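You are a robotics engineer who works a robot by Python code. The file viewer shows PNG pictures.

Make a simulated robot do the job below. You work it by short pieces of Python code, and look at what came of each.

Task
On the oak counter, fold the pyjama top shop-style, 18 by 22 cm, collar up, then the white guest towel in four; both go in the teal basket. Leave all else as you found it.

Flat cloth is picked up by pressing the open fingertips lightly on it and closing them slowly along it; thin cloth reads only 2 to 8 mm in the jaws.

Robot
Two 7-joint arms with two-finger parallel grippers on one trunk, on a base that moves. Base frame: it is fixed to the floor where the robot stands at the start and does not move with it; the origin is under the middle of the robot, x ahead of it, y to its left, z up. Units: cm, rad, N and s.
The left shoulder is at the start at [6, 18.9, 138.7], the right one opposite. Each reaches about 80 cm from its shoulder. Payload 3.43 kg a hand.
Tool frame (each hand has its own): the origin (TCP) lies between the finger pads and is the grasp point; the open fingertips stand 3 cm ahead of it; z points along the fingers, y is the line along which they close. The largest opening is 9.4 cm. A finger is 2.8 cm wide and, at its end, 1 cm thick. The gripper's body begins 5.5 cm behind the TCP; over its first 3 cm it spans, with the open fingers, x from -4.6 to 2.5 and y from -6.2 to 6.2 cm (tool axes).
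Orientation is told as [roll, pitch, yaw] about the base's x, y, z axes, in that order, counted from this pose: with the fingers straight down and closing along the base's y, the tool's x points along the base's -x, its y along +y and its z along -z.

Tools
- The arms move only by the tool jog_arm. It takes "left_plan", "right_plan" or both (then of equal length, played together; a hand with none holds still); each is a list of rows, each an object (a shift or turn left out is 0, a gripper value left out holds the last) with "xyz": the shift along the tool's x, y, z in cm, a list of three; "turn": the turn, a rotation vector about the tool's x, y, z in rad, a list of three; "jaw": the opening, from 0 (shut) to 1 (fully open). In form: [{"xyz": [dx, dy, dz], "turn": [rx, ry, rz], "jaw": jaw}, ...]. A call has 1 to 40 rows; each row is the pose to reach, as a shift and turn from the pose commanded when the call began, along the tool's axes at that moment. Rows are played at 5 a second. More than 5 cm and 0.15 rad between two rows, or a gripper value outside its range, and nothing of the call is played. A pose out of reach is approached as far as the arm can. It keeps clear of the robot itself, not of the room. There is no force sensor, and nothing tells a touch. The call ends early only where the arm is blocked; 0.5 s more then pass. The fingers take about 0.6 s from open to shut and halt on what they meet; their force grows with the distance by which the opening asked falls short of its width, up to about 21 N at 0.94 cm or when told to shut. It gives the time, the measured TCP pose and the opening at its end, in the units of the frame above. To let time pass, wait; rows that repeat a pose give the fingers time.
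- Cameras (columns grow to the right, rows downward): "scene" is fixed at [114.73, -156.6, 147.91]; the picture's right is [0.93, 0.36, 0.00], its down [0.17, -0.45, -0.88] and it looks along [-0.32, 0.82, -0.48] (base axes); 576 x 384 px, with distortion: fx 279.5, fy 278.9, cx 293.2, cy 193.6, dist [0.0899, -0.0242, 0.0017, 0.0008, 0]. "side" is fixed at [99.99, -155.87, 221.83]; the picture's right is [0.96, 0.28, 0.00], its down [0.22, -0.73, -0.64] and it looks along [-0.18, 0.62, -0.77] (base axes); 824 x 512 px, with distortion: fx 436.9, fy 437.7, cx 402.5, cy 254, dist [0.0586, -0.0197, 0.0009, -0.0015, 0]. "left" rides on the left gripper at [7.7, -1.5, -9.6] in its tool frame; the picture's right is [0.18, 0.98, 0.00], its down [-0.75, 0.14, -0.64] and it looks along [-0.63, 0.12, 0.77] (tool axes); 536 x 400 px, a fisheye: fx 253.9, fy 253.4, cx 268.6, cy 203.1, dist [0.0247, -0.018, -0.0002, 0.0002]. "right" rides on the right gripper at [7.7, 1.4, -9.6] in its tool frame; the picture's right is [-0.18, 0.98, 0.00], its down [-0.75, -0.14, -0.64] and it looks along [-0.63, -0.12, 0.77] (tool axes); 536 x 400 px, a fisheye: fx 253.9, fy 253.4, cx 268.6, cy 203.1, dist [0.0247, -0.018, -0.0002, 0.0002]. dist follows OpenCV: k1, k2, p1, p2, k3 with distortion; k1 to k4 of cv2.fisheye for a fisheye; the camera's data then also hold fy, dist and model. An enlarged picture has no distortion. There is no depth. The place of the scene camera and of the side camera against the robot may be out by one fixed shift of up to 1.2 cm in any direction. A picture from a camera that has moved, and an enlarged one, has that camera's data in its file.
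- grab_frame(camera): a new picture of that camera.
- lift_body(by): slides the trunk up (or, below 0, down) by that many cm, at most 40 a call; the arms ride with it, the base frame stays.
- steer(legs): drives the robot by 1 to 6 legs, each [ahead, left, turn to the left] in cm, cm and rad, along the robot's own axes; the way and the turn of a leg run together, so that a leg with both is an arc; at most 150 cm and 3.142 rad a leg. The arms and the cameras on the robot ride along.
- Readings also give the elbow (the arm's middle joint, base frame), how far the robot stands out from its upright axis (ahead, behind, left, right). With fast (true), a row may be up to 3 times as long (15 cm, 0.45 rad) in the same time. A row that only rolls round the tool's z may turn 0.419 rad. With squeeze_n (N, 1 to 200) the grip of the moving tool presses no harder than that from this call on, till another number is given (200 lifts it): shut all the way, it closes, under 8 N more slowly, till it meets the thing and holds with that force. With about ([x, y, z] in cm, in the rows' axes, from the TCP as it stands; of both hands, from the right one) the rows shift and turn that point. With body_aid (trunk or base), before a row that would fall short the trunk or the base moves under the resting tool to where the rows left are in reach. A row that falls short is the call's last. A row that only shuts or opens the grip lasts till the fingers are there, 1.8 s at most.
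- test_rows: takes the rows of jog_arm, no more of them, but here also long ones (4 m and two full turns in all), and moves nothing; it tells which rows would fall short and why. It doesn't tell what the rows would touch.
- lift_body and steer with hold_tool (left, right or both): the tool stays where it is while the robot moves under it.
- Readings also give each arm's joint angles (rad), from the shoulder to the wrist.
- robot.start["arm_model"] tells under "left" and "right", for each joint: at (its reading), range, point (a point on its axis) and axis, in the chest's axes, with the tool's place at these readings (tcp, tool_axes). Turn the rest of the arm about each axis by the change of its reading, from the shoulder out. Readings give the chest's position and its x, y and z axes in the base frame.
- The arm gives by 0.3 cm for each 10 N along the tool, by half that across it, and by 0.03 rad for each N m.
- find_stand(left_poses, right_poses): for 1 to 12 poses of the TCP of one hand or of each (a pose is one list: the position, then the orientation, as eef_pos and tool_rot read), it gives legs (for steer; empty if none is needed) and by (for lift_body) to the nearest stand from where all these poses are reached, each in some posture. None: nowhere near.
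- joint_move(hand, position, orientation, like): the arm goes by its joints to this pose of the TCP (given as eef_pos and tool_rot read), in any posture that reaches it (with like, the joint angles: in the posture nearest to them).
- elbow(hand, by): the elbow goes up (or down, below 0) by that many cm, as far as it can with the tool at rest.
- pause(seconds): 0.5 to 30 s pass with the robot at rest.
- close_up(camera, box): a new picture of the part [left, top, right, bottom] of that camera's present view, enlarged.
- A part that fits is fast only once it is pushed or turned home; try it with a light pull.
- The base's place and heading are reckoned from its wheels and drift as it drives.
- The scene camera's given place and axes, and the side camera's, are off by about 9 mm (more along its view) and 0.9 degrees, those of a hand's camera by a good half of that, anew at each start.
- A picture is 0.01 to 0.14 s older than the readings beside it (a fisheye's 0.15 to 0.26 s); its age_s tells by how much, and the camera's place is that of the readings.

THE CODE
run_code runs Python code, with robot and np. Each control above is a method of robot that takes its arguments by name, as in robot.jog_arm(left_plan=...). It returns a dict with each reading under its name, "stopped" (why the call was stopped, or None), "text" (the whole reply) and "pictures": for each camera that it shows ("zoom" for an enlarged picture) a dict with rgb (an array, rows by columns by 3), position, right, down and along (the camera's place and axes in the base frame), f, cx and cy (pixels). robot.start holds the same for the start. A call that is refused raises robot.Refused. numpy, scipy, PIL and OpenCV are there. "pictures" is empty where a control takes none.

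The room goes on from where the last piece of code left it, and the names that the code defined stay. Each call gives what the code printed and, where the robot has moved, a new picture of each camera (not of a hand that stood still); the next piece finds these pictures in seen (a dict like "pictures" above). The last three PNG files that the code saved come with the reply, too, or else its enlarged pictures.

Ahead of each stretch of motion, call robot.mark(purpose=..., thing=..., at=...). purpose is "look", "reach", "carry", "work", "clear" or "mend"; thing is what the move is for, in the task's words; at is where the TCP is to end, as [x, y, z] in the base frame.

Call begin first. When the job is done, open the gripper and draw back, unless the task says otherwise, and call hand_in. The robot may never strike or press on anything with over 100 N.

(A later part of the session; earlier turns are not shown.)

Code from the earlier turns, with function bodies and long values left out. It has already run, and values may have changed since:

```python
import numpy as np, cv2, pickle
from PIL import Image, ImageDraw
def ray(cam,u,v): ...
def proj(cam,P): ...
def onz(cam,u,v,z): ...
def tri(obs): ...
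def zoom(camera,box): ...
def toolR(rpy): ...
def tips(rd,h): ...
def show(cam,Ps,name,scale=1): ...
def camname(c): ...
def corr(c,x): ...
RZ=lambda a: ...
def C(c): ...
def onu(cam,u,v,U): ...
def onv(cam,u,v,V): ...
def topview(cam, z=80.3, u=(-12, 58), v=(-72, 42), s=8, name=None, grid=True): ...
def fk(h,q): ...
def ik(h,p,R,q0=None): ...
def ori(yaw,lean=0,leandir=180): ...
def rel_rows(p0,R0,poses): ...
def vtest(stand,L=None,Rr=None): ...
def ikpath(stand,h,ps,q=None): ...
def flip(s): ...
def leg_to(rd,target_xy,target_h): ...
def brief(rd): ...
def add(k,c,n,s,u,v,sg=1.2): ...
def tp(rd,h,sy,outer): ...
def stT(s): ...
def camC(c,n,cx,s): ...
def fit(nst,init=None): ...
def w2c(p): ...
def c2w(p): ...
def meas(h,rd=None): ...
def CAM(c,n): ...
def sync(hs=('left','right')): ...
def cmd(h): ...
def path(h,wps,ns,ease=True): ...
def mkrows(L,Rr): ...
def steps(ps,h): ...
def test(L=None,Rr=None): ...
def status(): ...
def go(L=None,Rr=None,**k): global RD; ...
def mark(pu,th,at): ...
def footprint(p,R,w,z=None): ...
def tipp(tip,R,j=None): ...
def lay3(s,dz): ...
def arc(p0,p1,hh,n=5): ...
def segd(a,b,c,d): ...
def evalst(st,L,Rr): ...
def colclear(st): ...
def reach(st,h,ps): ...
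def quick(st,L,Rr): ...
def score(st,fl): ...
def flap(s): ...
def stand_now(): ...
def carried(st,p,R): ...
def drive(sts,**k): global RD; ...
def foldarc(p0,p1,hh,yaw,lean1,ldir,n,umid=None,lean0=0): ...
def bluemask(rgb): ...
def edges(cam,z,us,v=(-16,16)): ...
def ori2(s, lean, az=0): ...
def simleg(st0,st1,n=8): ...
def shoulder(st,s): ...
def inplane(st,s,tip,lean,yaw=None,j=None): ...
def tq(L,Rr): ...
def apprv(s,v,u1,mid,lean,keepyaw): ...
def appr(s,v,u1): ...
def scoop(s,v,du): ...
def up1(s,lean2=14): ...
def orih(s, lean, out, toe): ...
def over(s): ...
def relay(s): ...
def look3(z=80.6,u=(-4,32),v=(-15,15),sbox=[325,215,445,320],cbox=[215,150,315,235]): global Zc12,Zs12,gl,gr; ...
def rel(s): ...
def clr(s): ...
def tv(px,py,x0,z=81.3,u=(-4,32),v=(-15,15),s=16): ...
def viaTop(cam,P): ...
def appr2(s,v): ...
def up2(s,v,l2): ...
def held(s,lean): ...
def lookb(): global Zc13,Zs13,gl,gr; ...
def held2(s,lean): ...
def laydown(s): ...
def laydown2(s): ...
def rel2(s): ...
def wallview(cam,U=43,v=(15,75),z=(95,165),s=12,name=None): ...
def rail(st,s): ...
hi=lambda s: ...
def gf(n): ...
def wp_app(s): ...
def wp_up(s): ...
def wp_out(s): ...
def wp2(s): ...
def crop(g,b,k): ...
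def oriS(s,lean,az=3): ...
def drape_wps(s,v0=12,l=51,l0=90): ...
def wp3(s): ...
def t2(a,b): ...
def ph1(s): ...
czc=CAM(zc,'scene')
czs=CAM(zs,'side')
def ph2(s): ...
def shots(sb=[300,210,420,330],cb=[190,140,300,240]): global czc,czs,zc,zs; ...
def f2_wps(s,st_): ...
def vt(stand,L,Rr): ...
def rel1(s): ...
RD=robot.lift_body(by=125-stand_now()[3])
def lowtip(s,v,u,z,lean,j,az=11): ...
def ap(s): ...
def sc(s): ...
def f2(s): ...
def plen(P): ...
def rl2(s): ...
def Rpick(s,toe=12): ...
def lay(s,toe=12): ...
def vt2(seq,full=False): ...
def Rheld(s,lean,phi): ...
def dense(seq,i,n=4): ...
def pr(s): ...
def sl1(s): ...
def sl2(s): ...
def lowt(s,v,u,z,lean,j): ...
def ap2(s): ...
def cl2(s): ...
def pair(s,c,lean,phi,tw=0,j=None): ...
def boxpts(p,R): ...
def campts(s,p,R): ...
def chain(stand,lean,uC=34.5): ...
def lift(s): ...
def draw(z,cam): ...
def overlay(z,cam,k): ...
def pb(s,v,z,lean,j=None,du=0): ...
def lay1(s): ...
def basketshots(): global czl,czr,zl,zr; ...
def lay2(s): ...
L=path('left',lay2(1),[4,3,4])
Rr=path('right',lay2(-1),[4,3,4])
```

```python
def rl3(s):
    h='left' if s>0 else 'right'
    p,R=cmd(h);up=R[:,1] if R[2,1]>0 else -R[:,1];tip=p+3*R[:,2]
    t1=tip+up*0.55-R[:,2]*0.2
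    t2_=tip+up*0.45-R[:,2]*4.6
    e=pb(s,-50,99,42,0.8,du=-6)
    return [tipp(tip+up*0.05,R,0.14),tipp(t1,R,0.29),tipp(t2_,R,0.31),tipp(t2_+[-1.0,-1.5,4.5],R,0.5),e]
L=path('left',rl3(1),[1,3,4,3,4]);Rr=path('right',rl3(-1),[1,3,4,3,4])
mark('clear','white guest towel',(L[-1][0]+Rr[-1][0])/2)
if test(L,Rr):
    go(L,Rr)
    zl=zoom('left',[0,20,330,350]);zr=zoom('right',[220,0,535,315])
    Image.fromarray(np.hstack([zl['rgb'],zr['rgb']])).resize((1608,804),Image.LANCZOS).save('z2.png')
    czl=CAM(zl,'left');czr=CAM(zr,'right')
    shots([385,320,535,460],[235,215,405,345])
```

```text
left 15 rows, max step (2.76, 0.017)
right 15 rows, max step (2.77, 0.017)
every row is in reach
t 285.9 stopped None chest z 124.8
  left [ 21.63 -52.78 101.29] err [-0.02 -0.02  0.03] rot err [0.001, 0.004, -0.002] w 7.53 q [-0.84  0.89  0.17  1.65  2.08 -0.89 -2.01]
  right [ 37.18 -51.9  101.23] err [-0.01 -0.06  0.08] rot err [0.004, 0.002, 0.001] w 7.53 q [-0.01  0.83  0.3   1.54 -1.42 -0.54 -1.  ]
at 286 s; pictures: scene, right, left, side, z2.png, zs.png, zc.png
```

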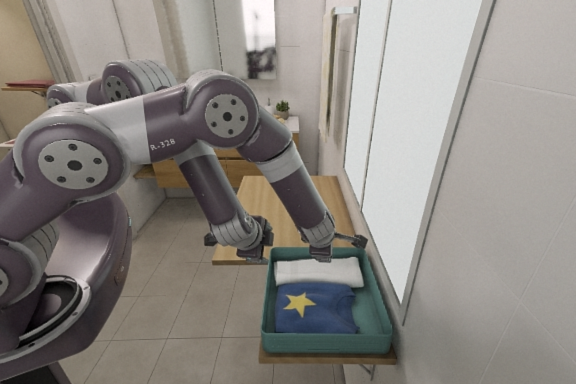

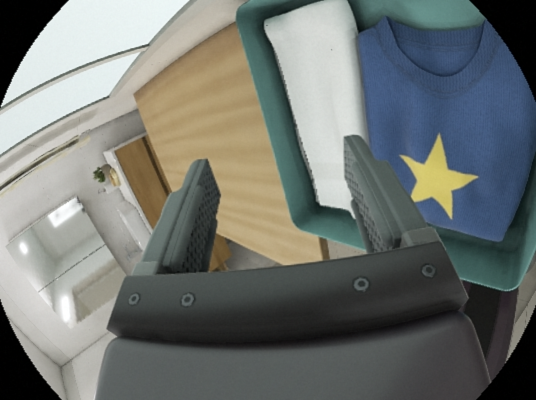

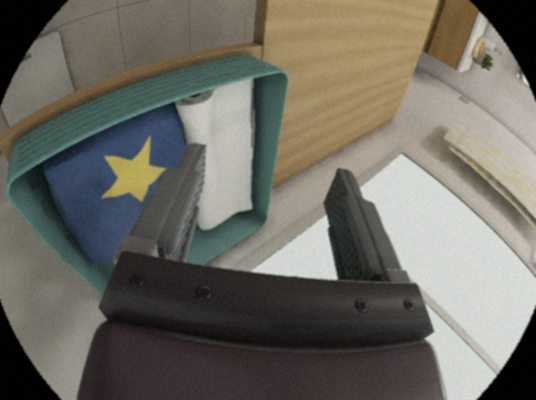

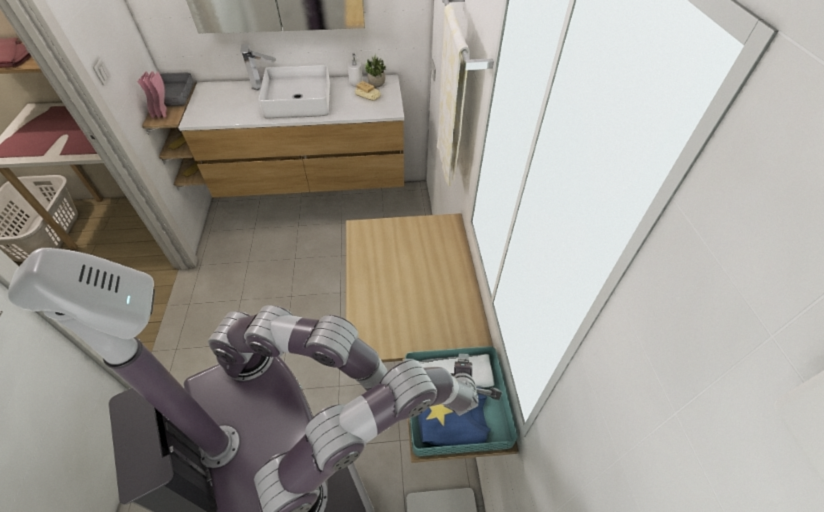

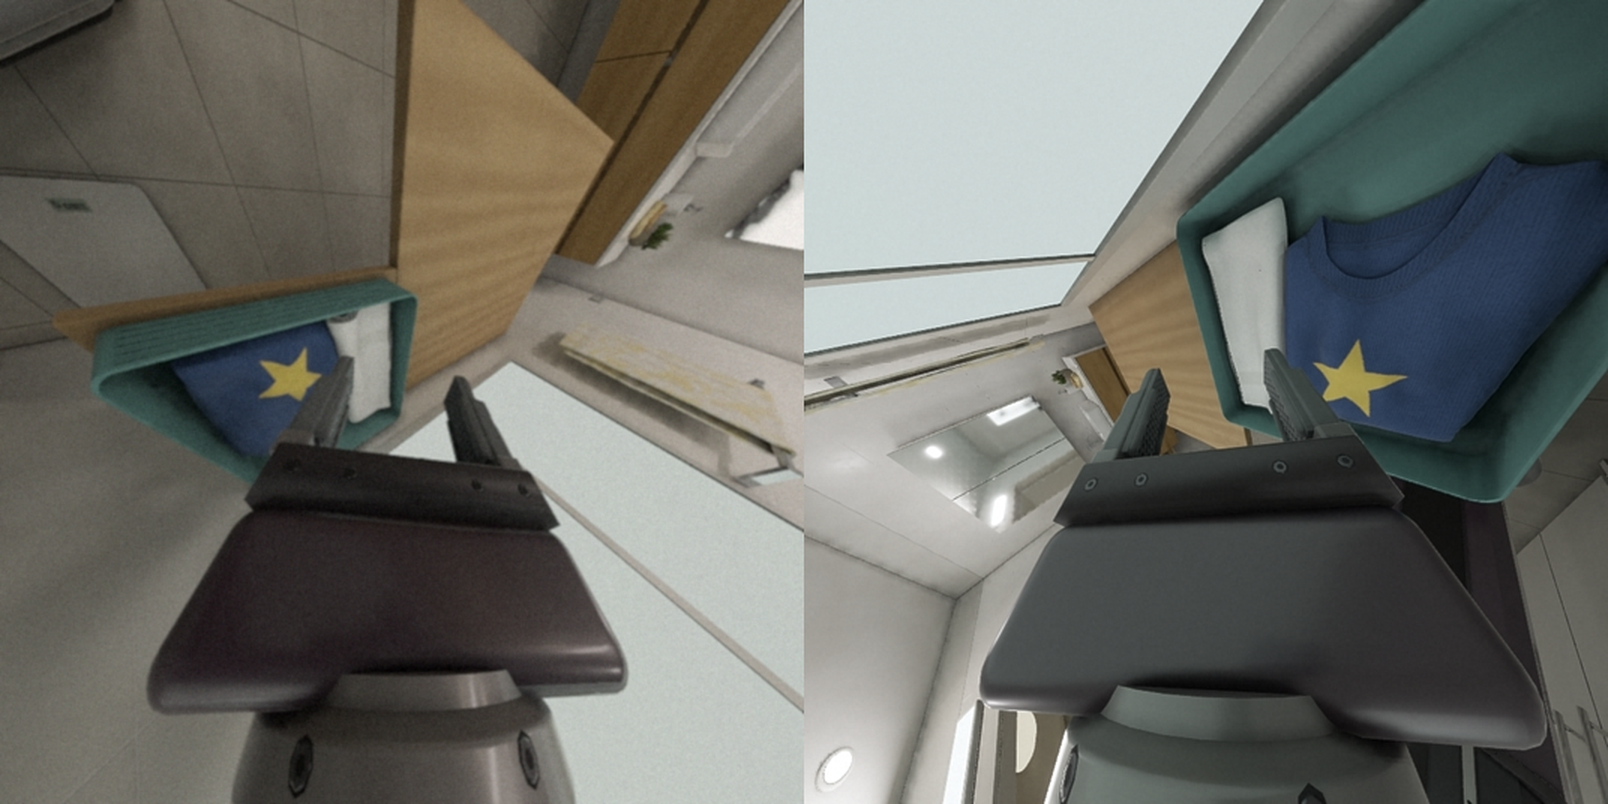

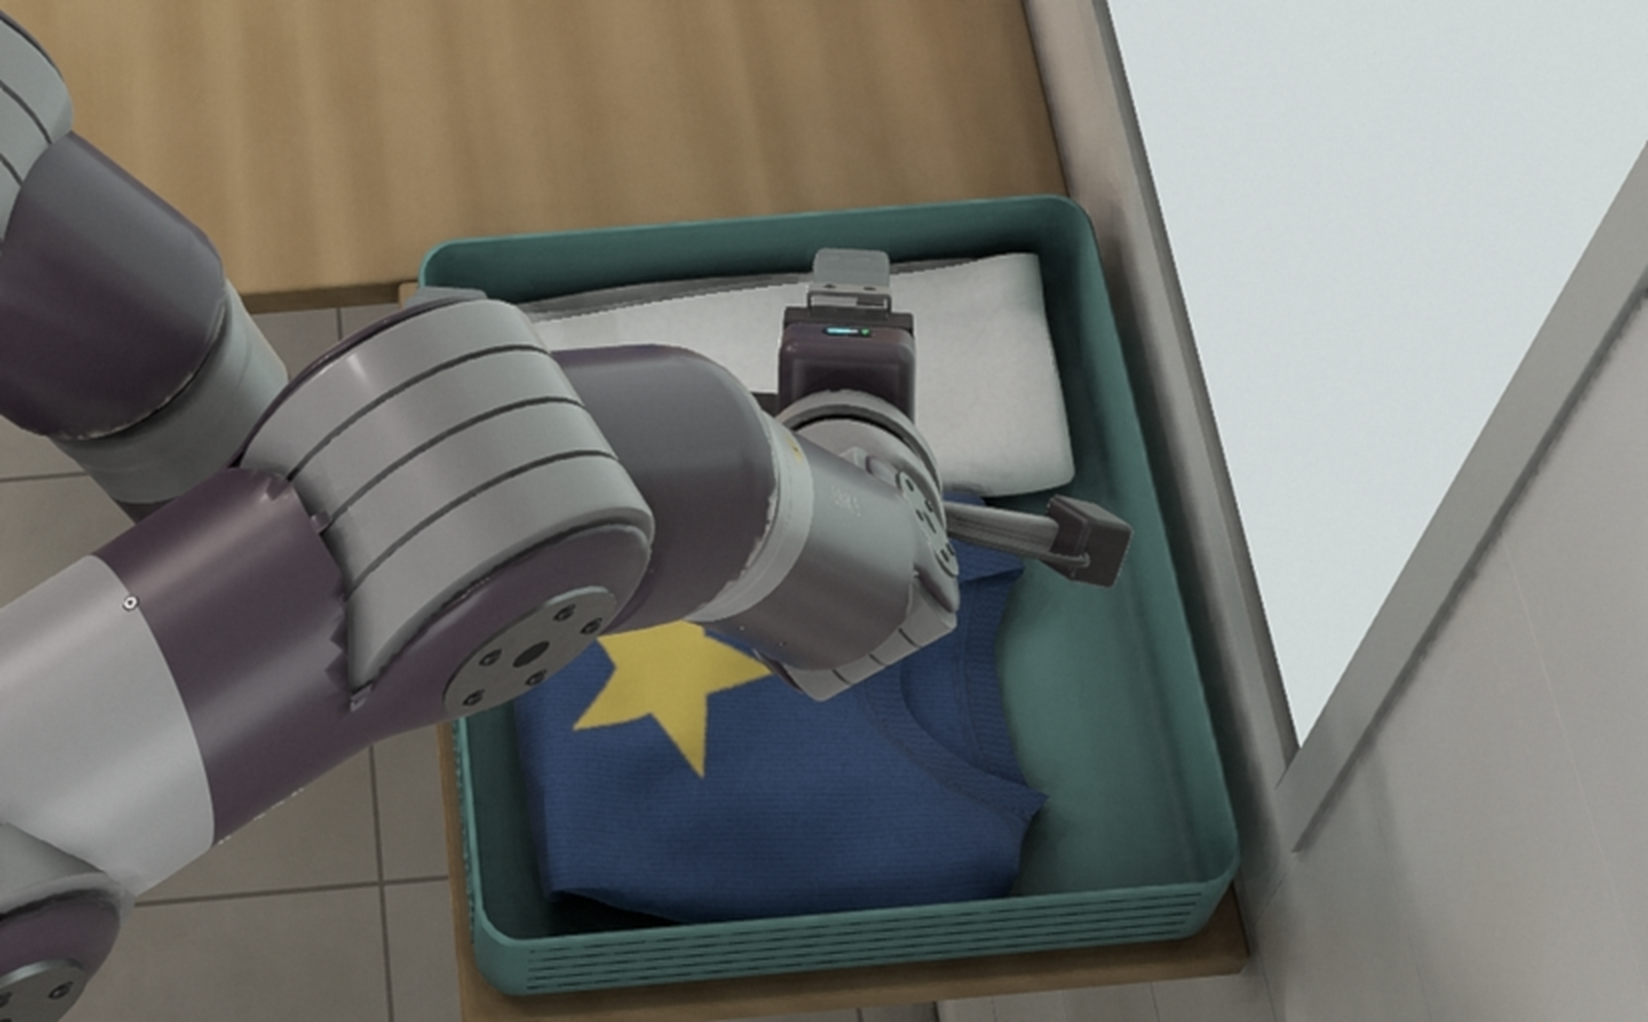

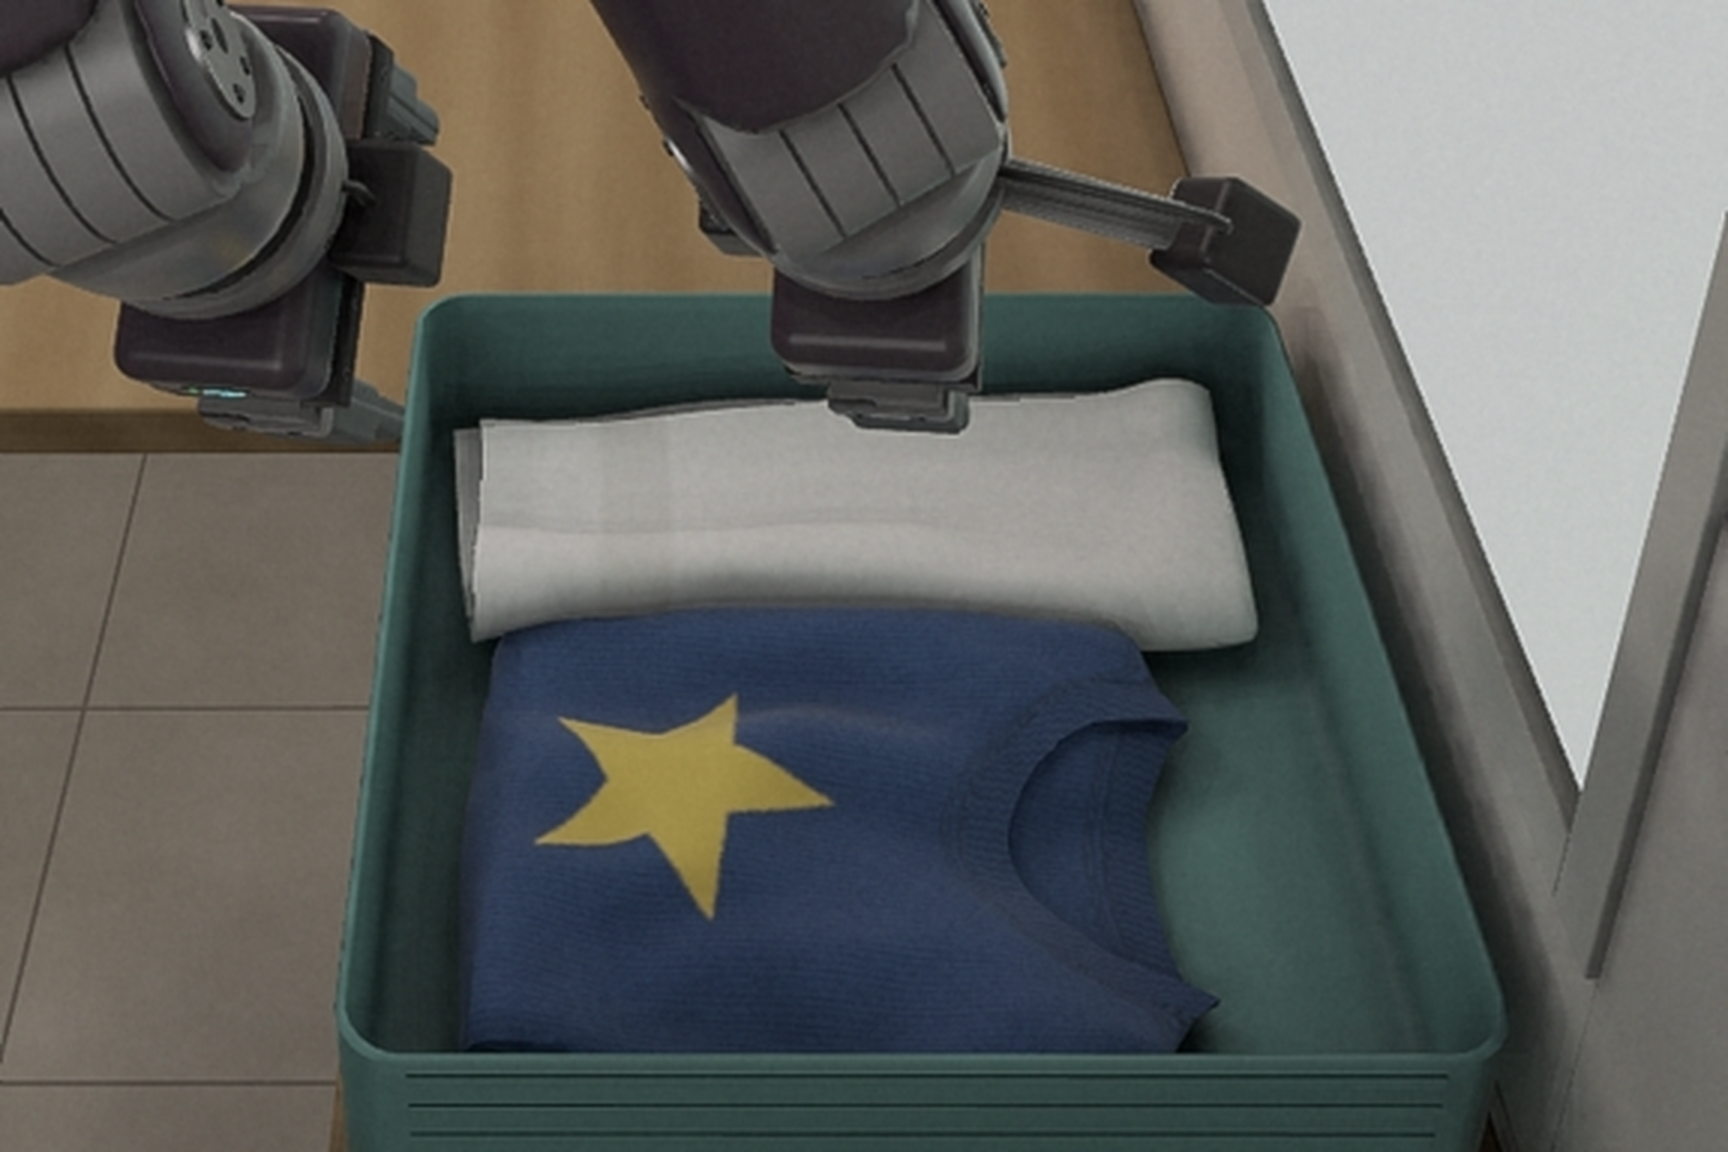

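```python
gr=gf('right');cr=CAM(gr,'right')
a=topview(cr,z=82.4,u=(17,55),v=(-71,-33),s=20);b=topview(czc,z=82.4,u=(17,55),v=(-71,-33),s=20)
Image.fromarray(np.hstack([a,b])).save('b.png')
zy=zoom('side',[425,0,505,200]);zy2=zoom('scene',[300,0,370,160])
Image.fromarray(zy['rgb']).save('zy.png');Image.fromarray(zy2['rgb']).resize((1152,768),Image.BICUBIC).save('zy2.png')
```

```text
at 286 s; pictures: b.png, zy.png, zy2.png
```

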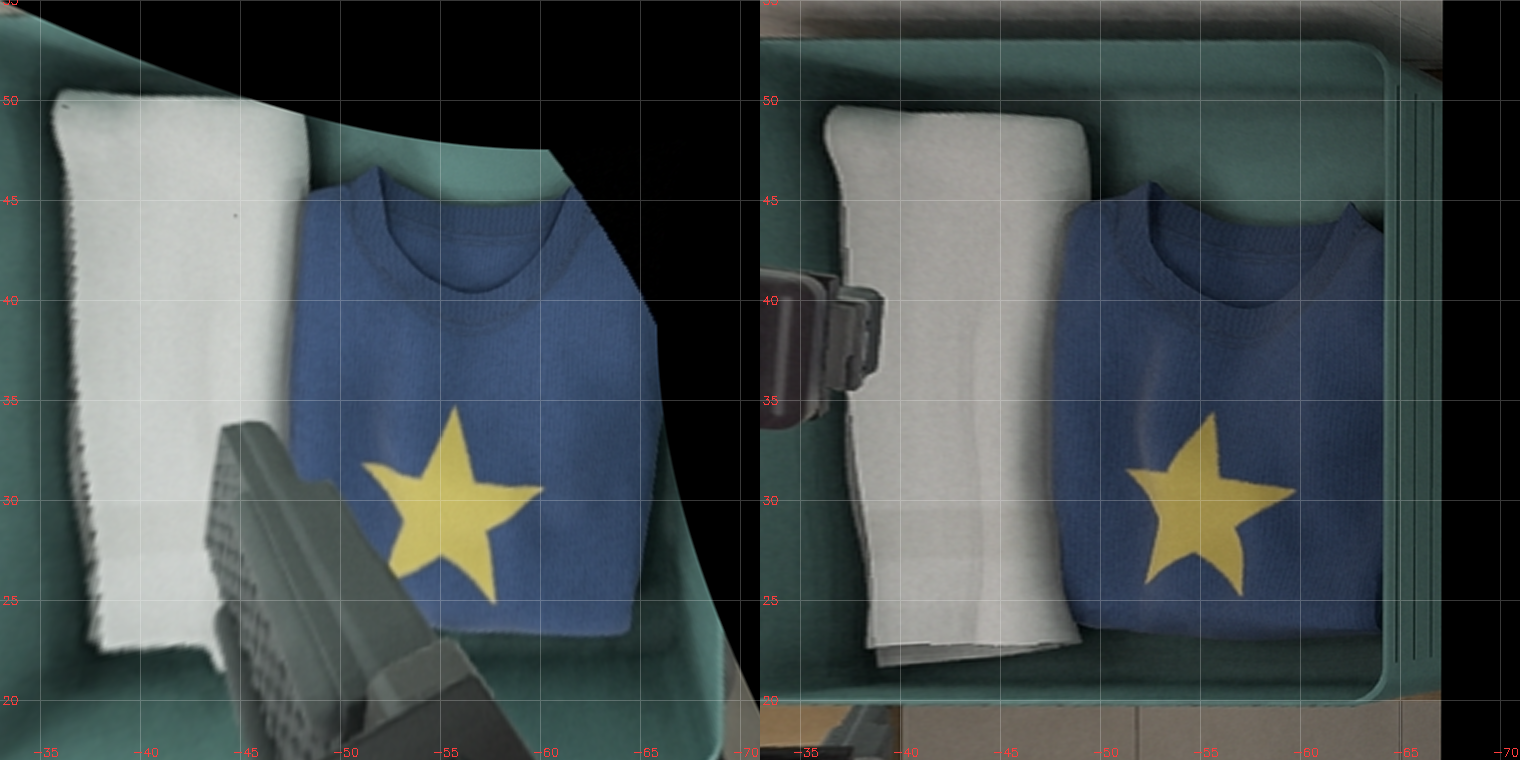

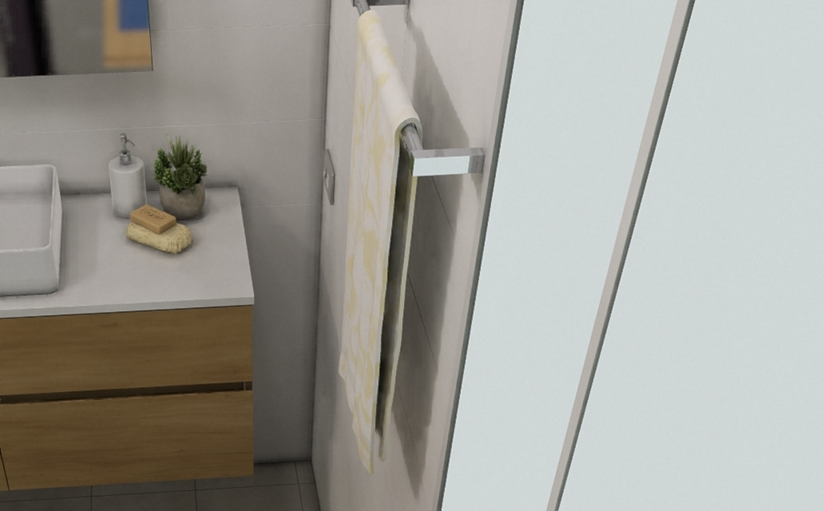

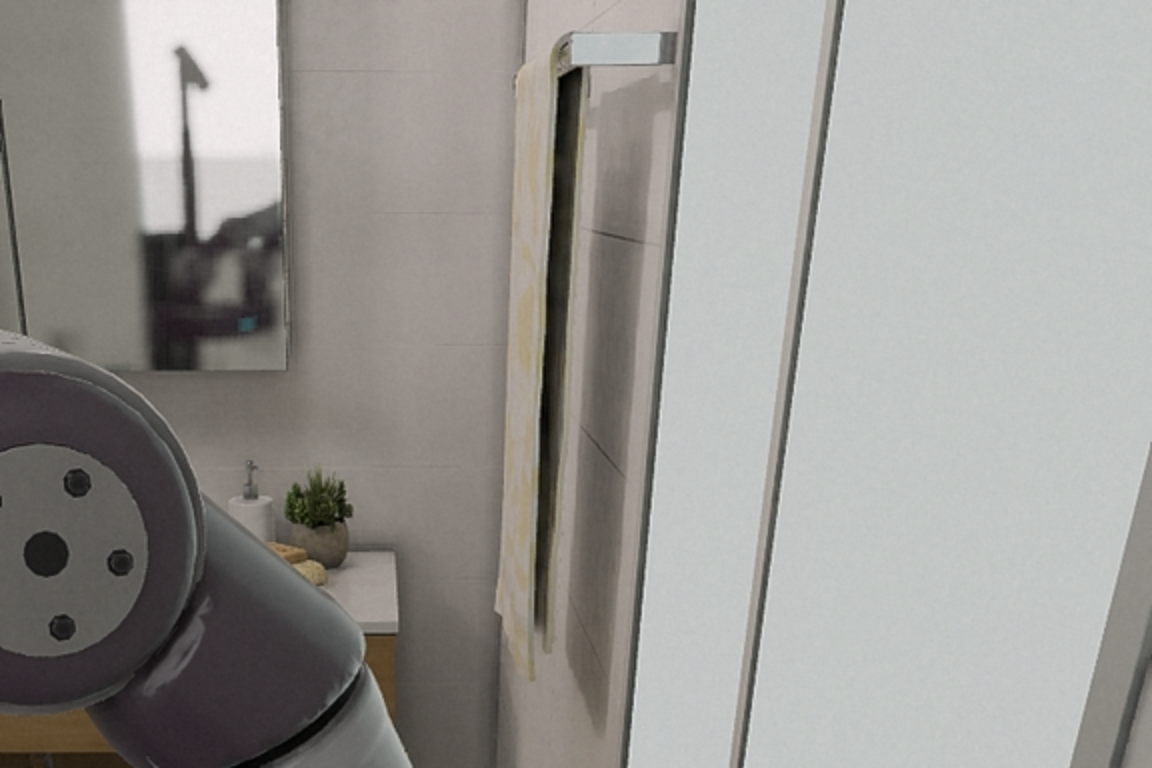

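```python
mark('clear','teal basket',[4.4,-49,101.3])
drive([(-44,-66,stand_now()[2],stand_now()[3])]);print(RD['stopped'])
shots([395,335,535,465],[245,230,405,365])
a=topview(czs,z=82.6,u=(17,55),v=(-71,-33),s=22,name='b.png')
```

```text
legs [[-21.28  13.32   0.  ]] stand [-43.82 -65.74  24.85 124.77]
t 288.2 stopped None chest z 124.77
  left [ -3.24 -49.55 101.31] err [-0.12 -0.45  0.05] rot err [0.001, 0.002, -0.006] w 7.53 q [-0.84  0.89  0.17  1.65  2.08 -0.89 -2.01]
  right [ 12.29 -48.65 101.26] err [-0.12 -0.54  0.11] rot err [0.003, -0.0, -0.003] w 7.53 q [-0.01  0.83  0.31  1.54 -1.41 -0.54 -1.  ]
None
at 288 s; pictures: scene, right, left, side, zs.png, zc.png, b.png
```

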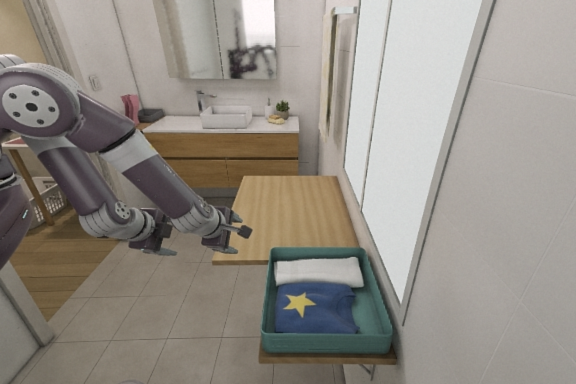

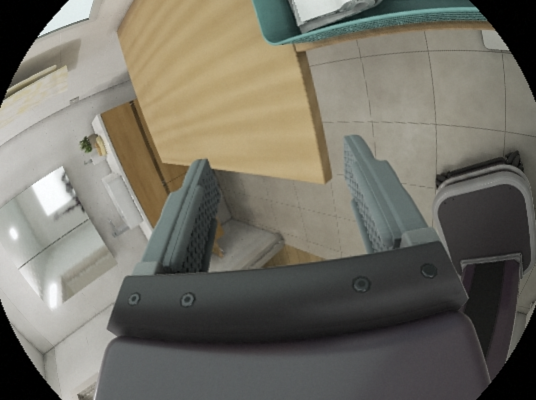

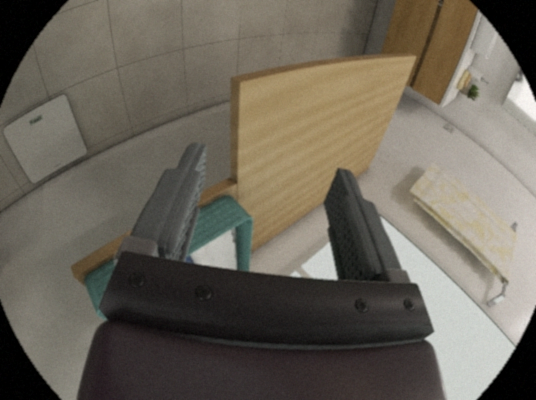

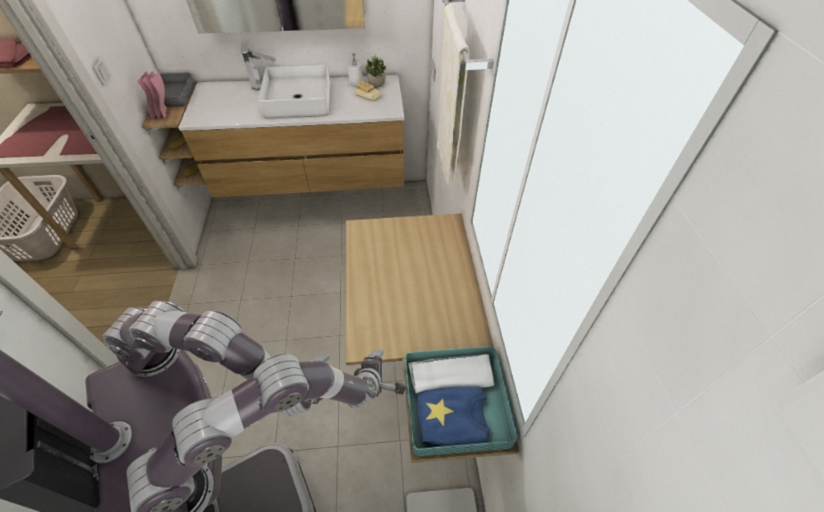

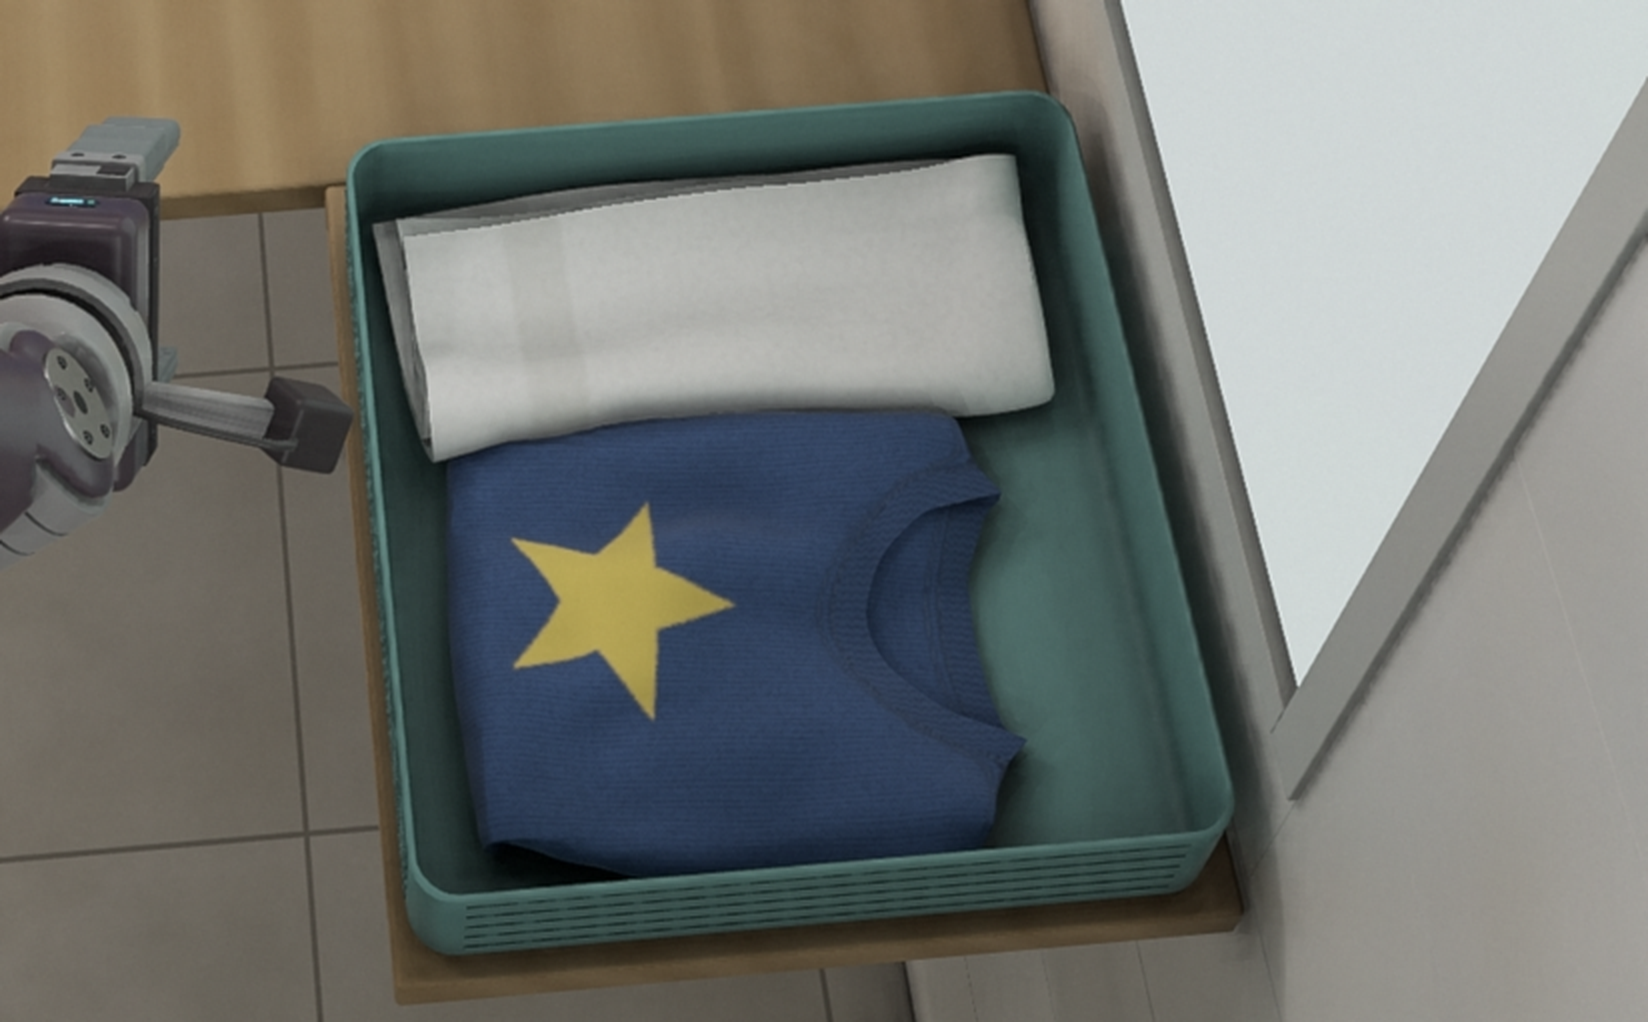

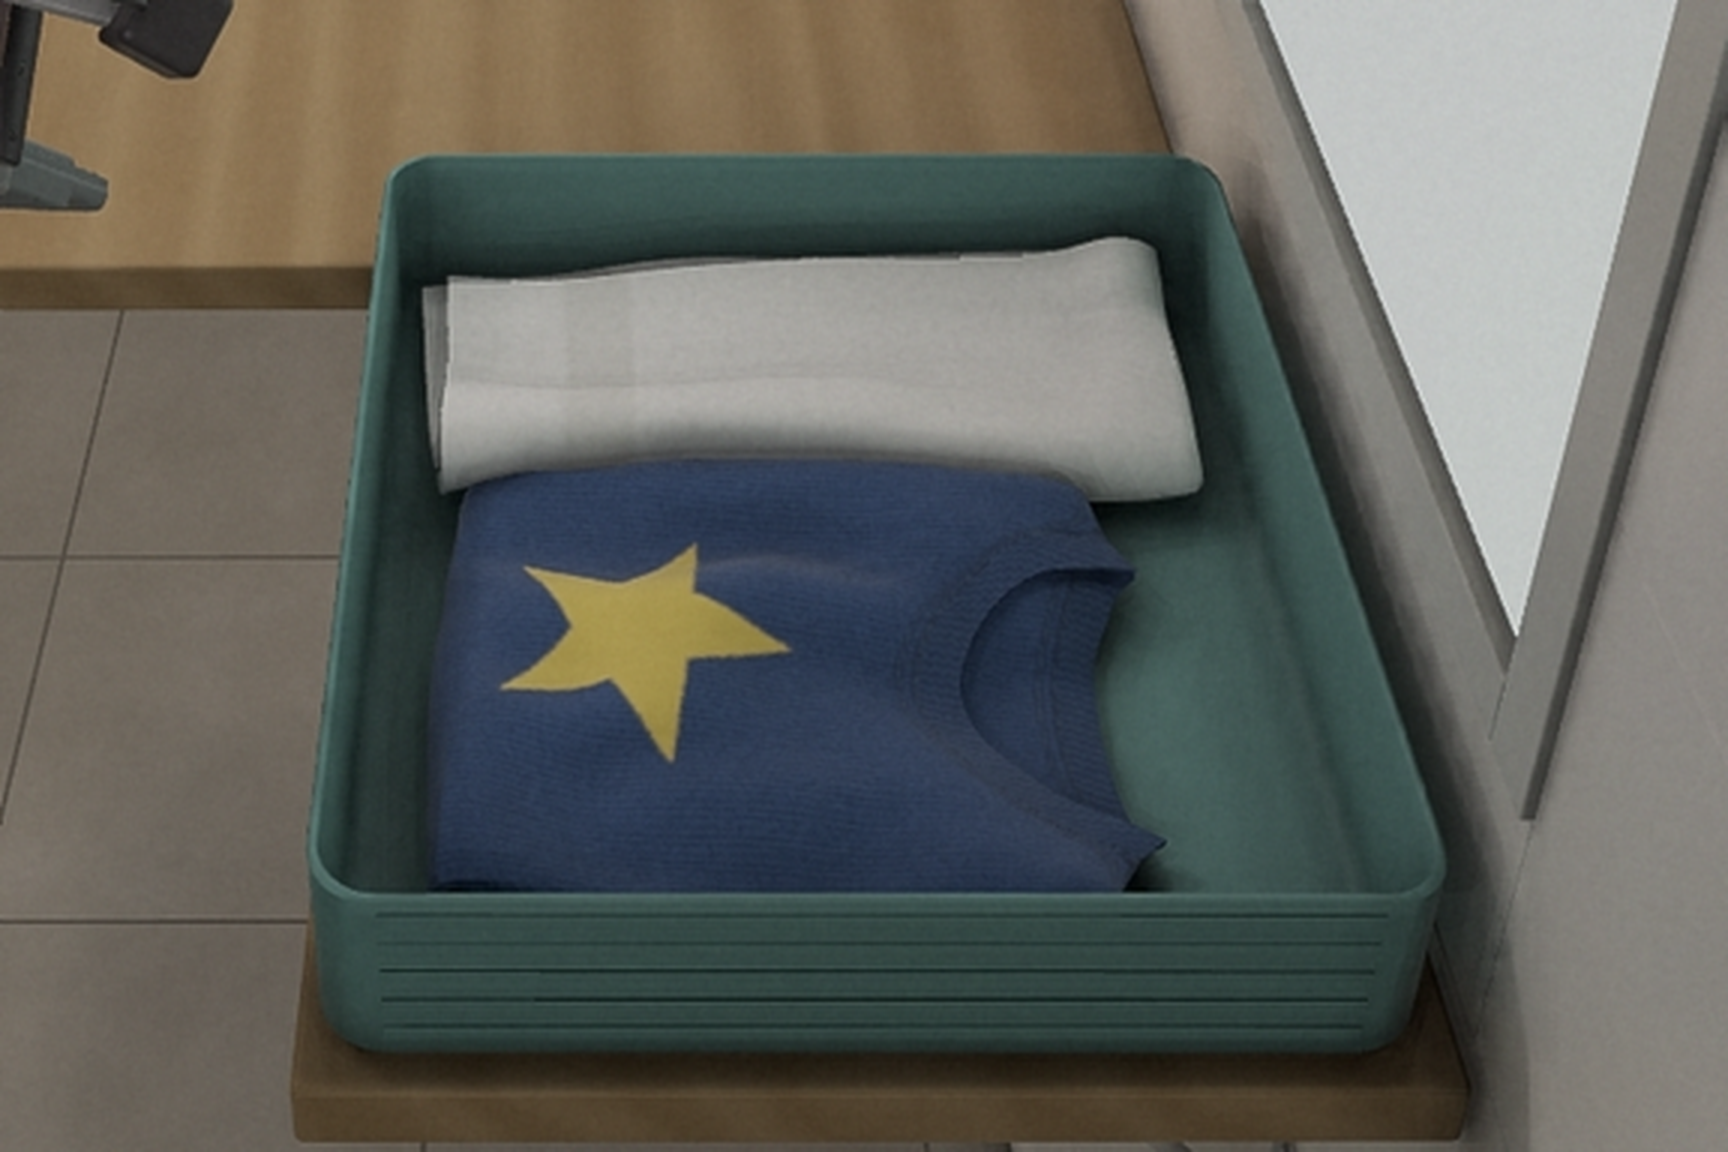

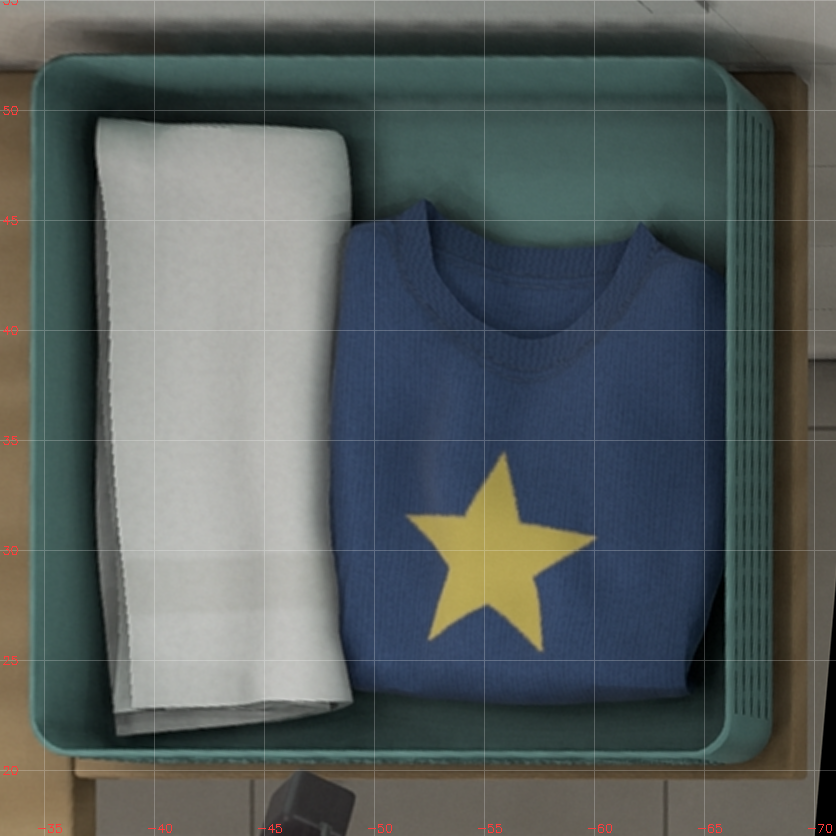

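Request:
hand_in()

```text
Handed in.
```

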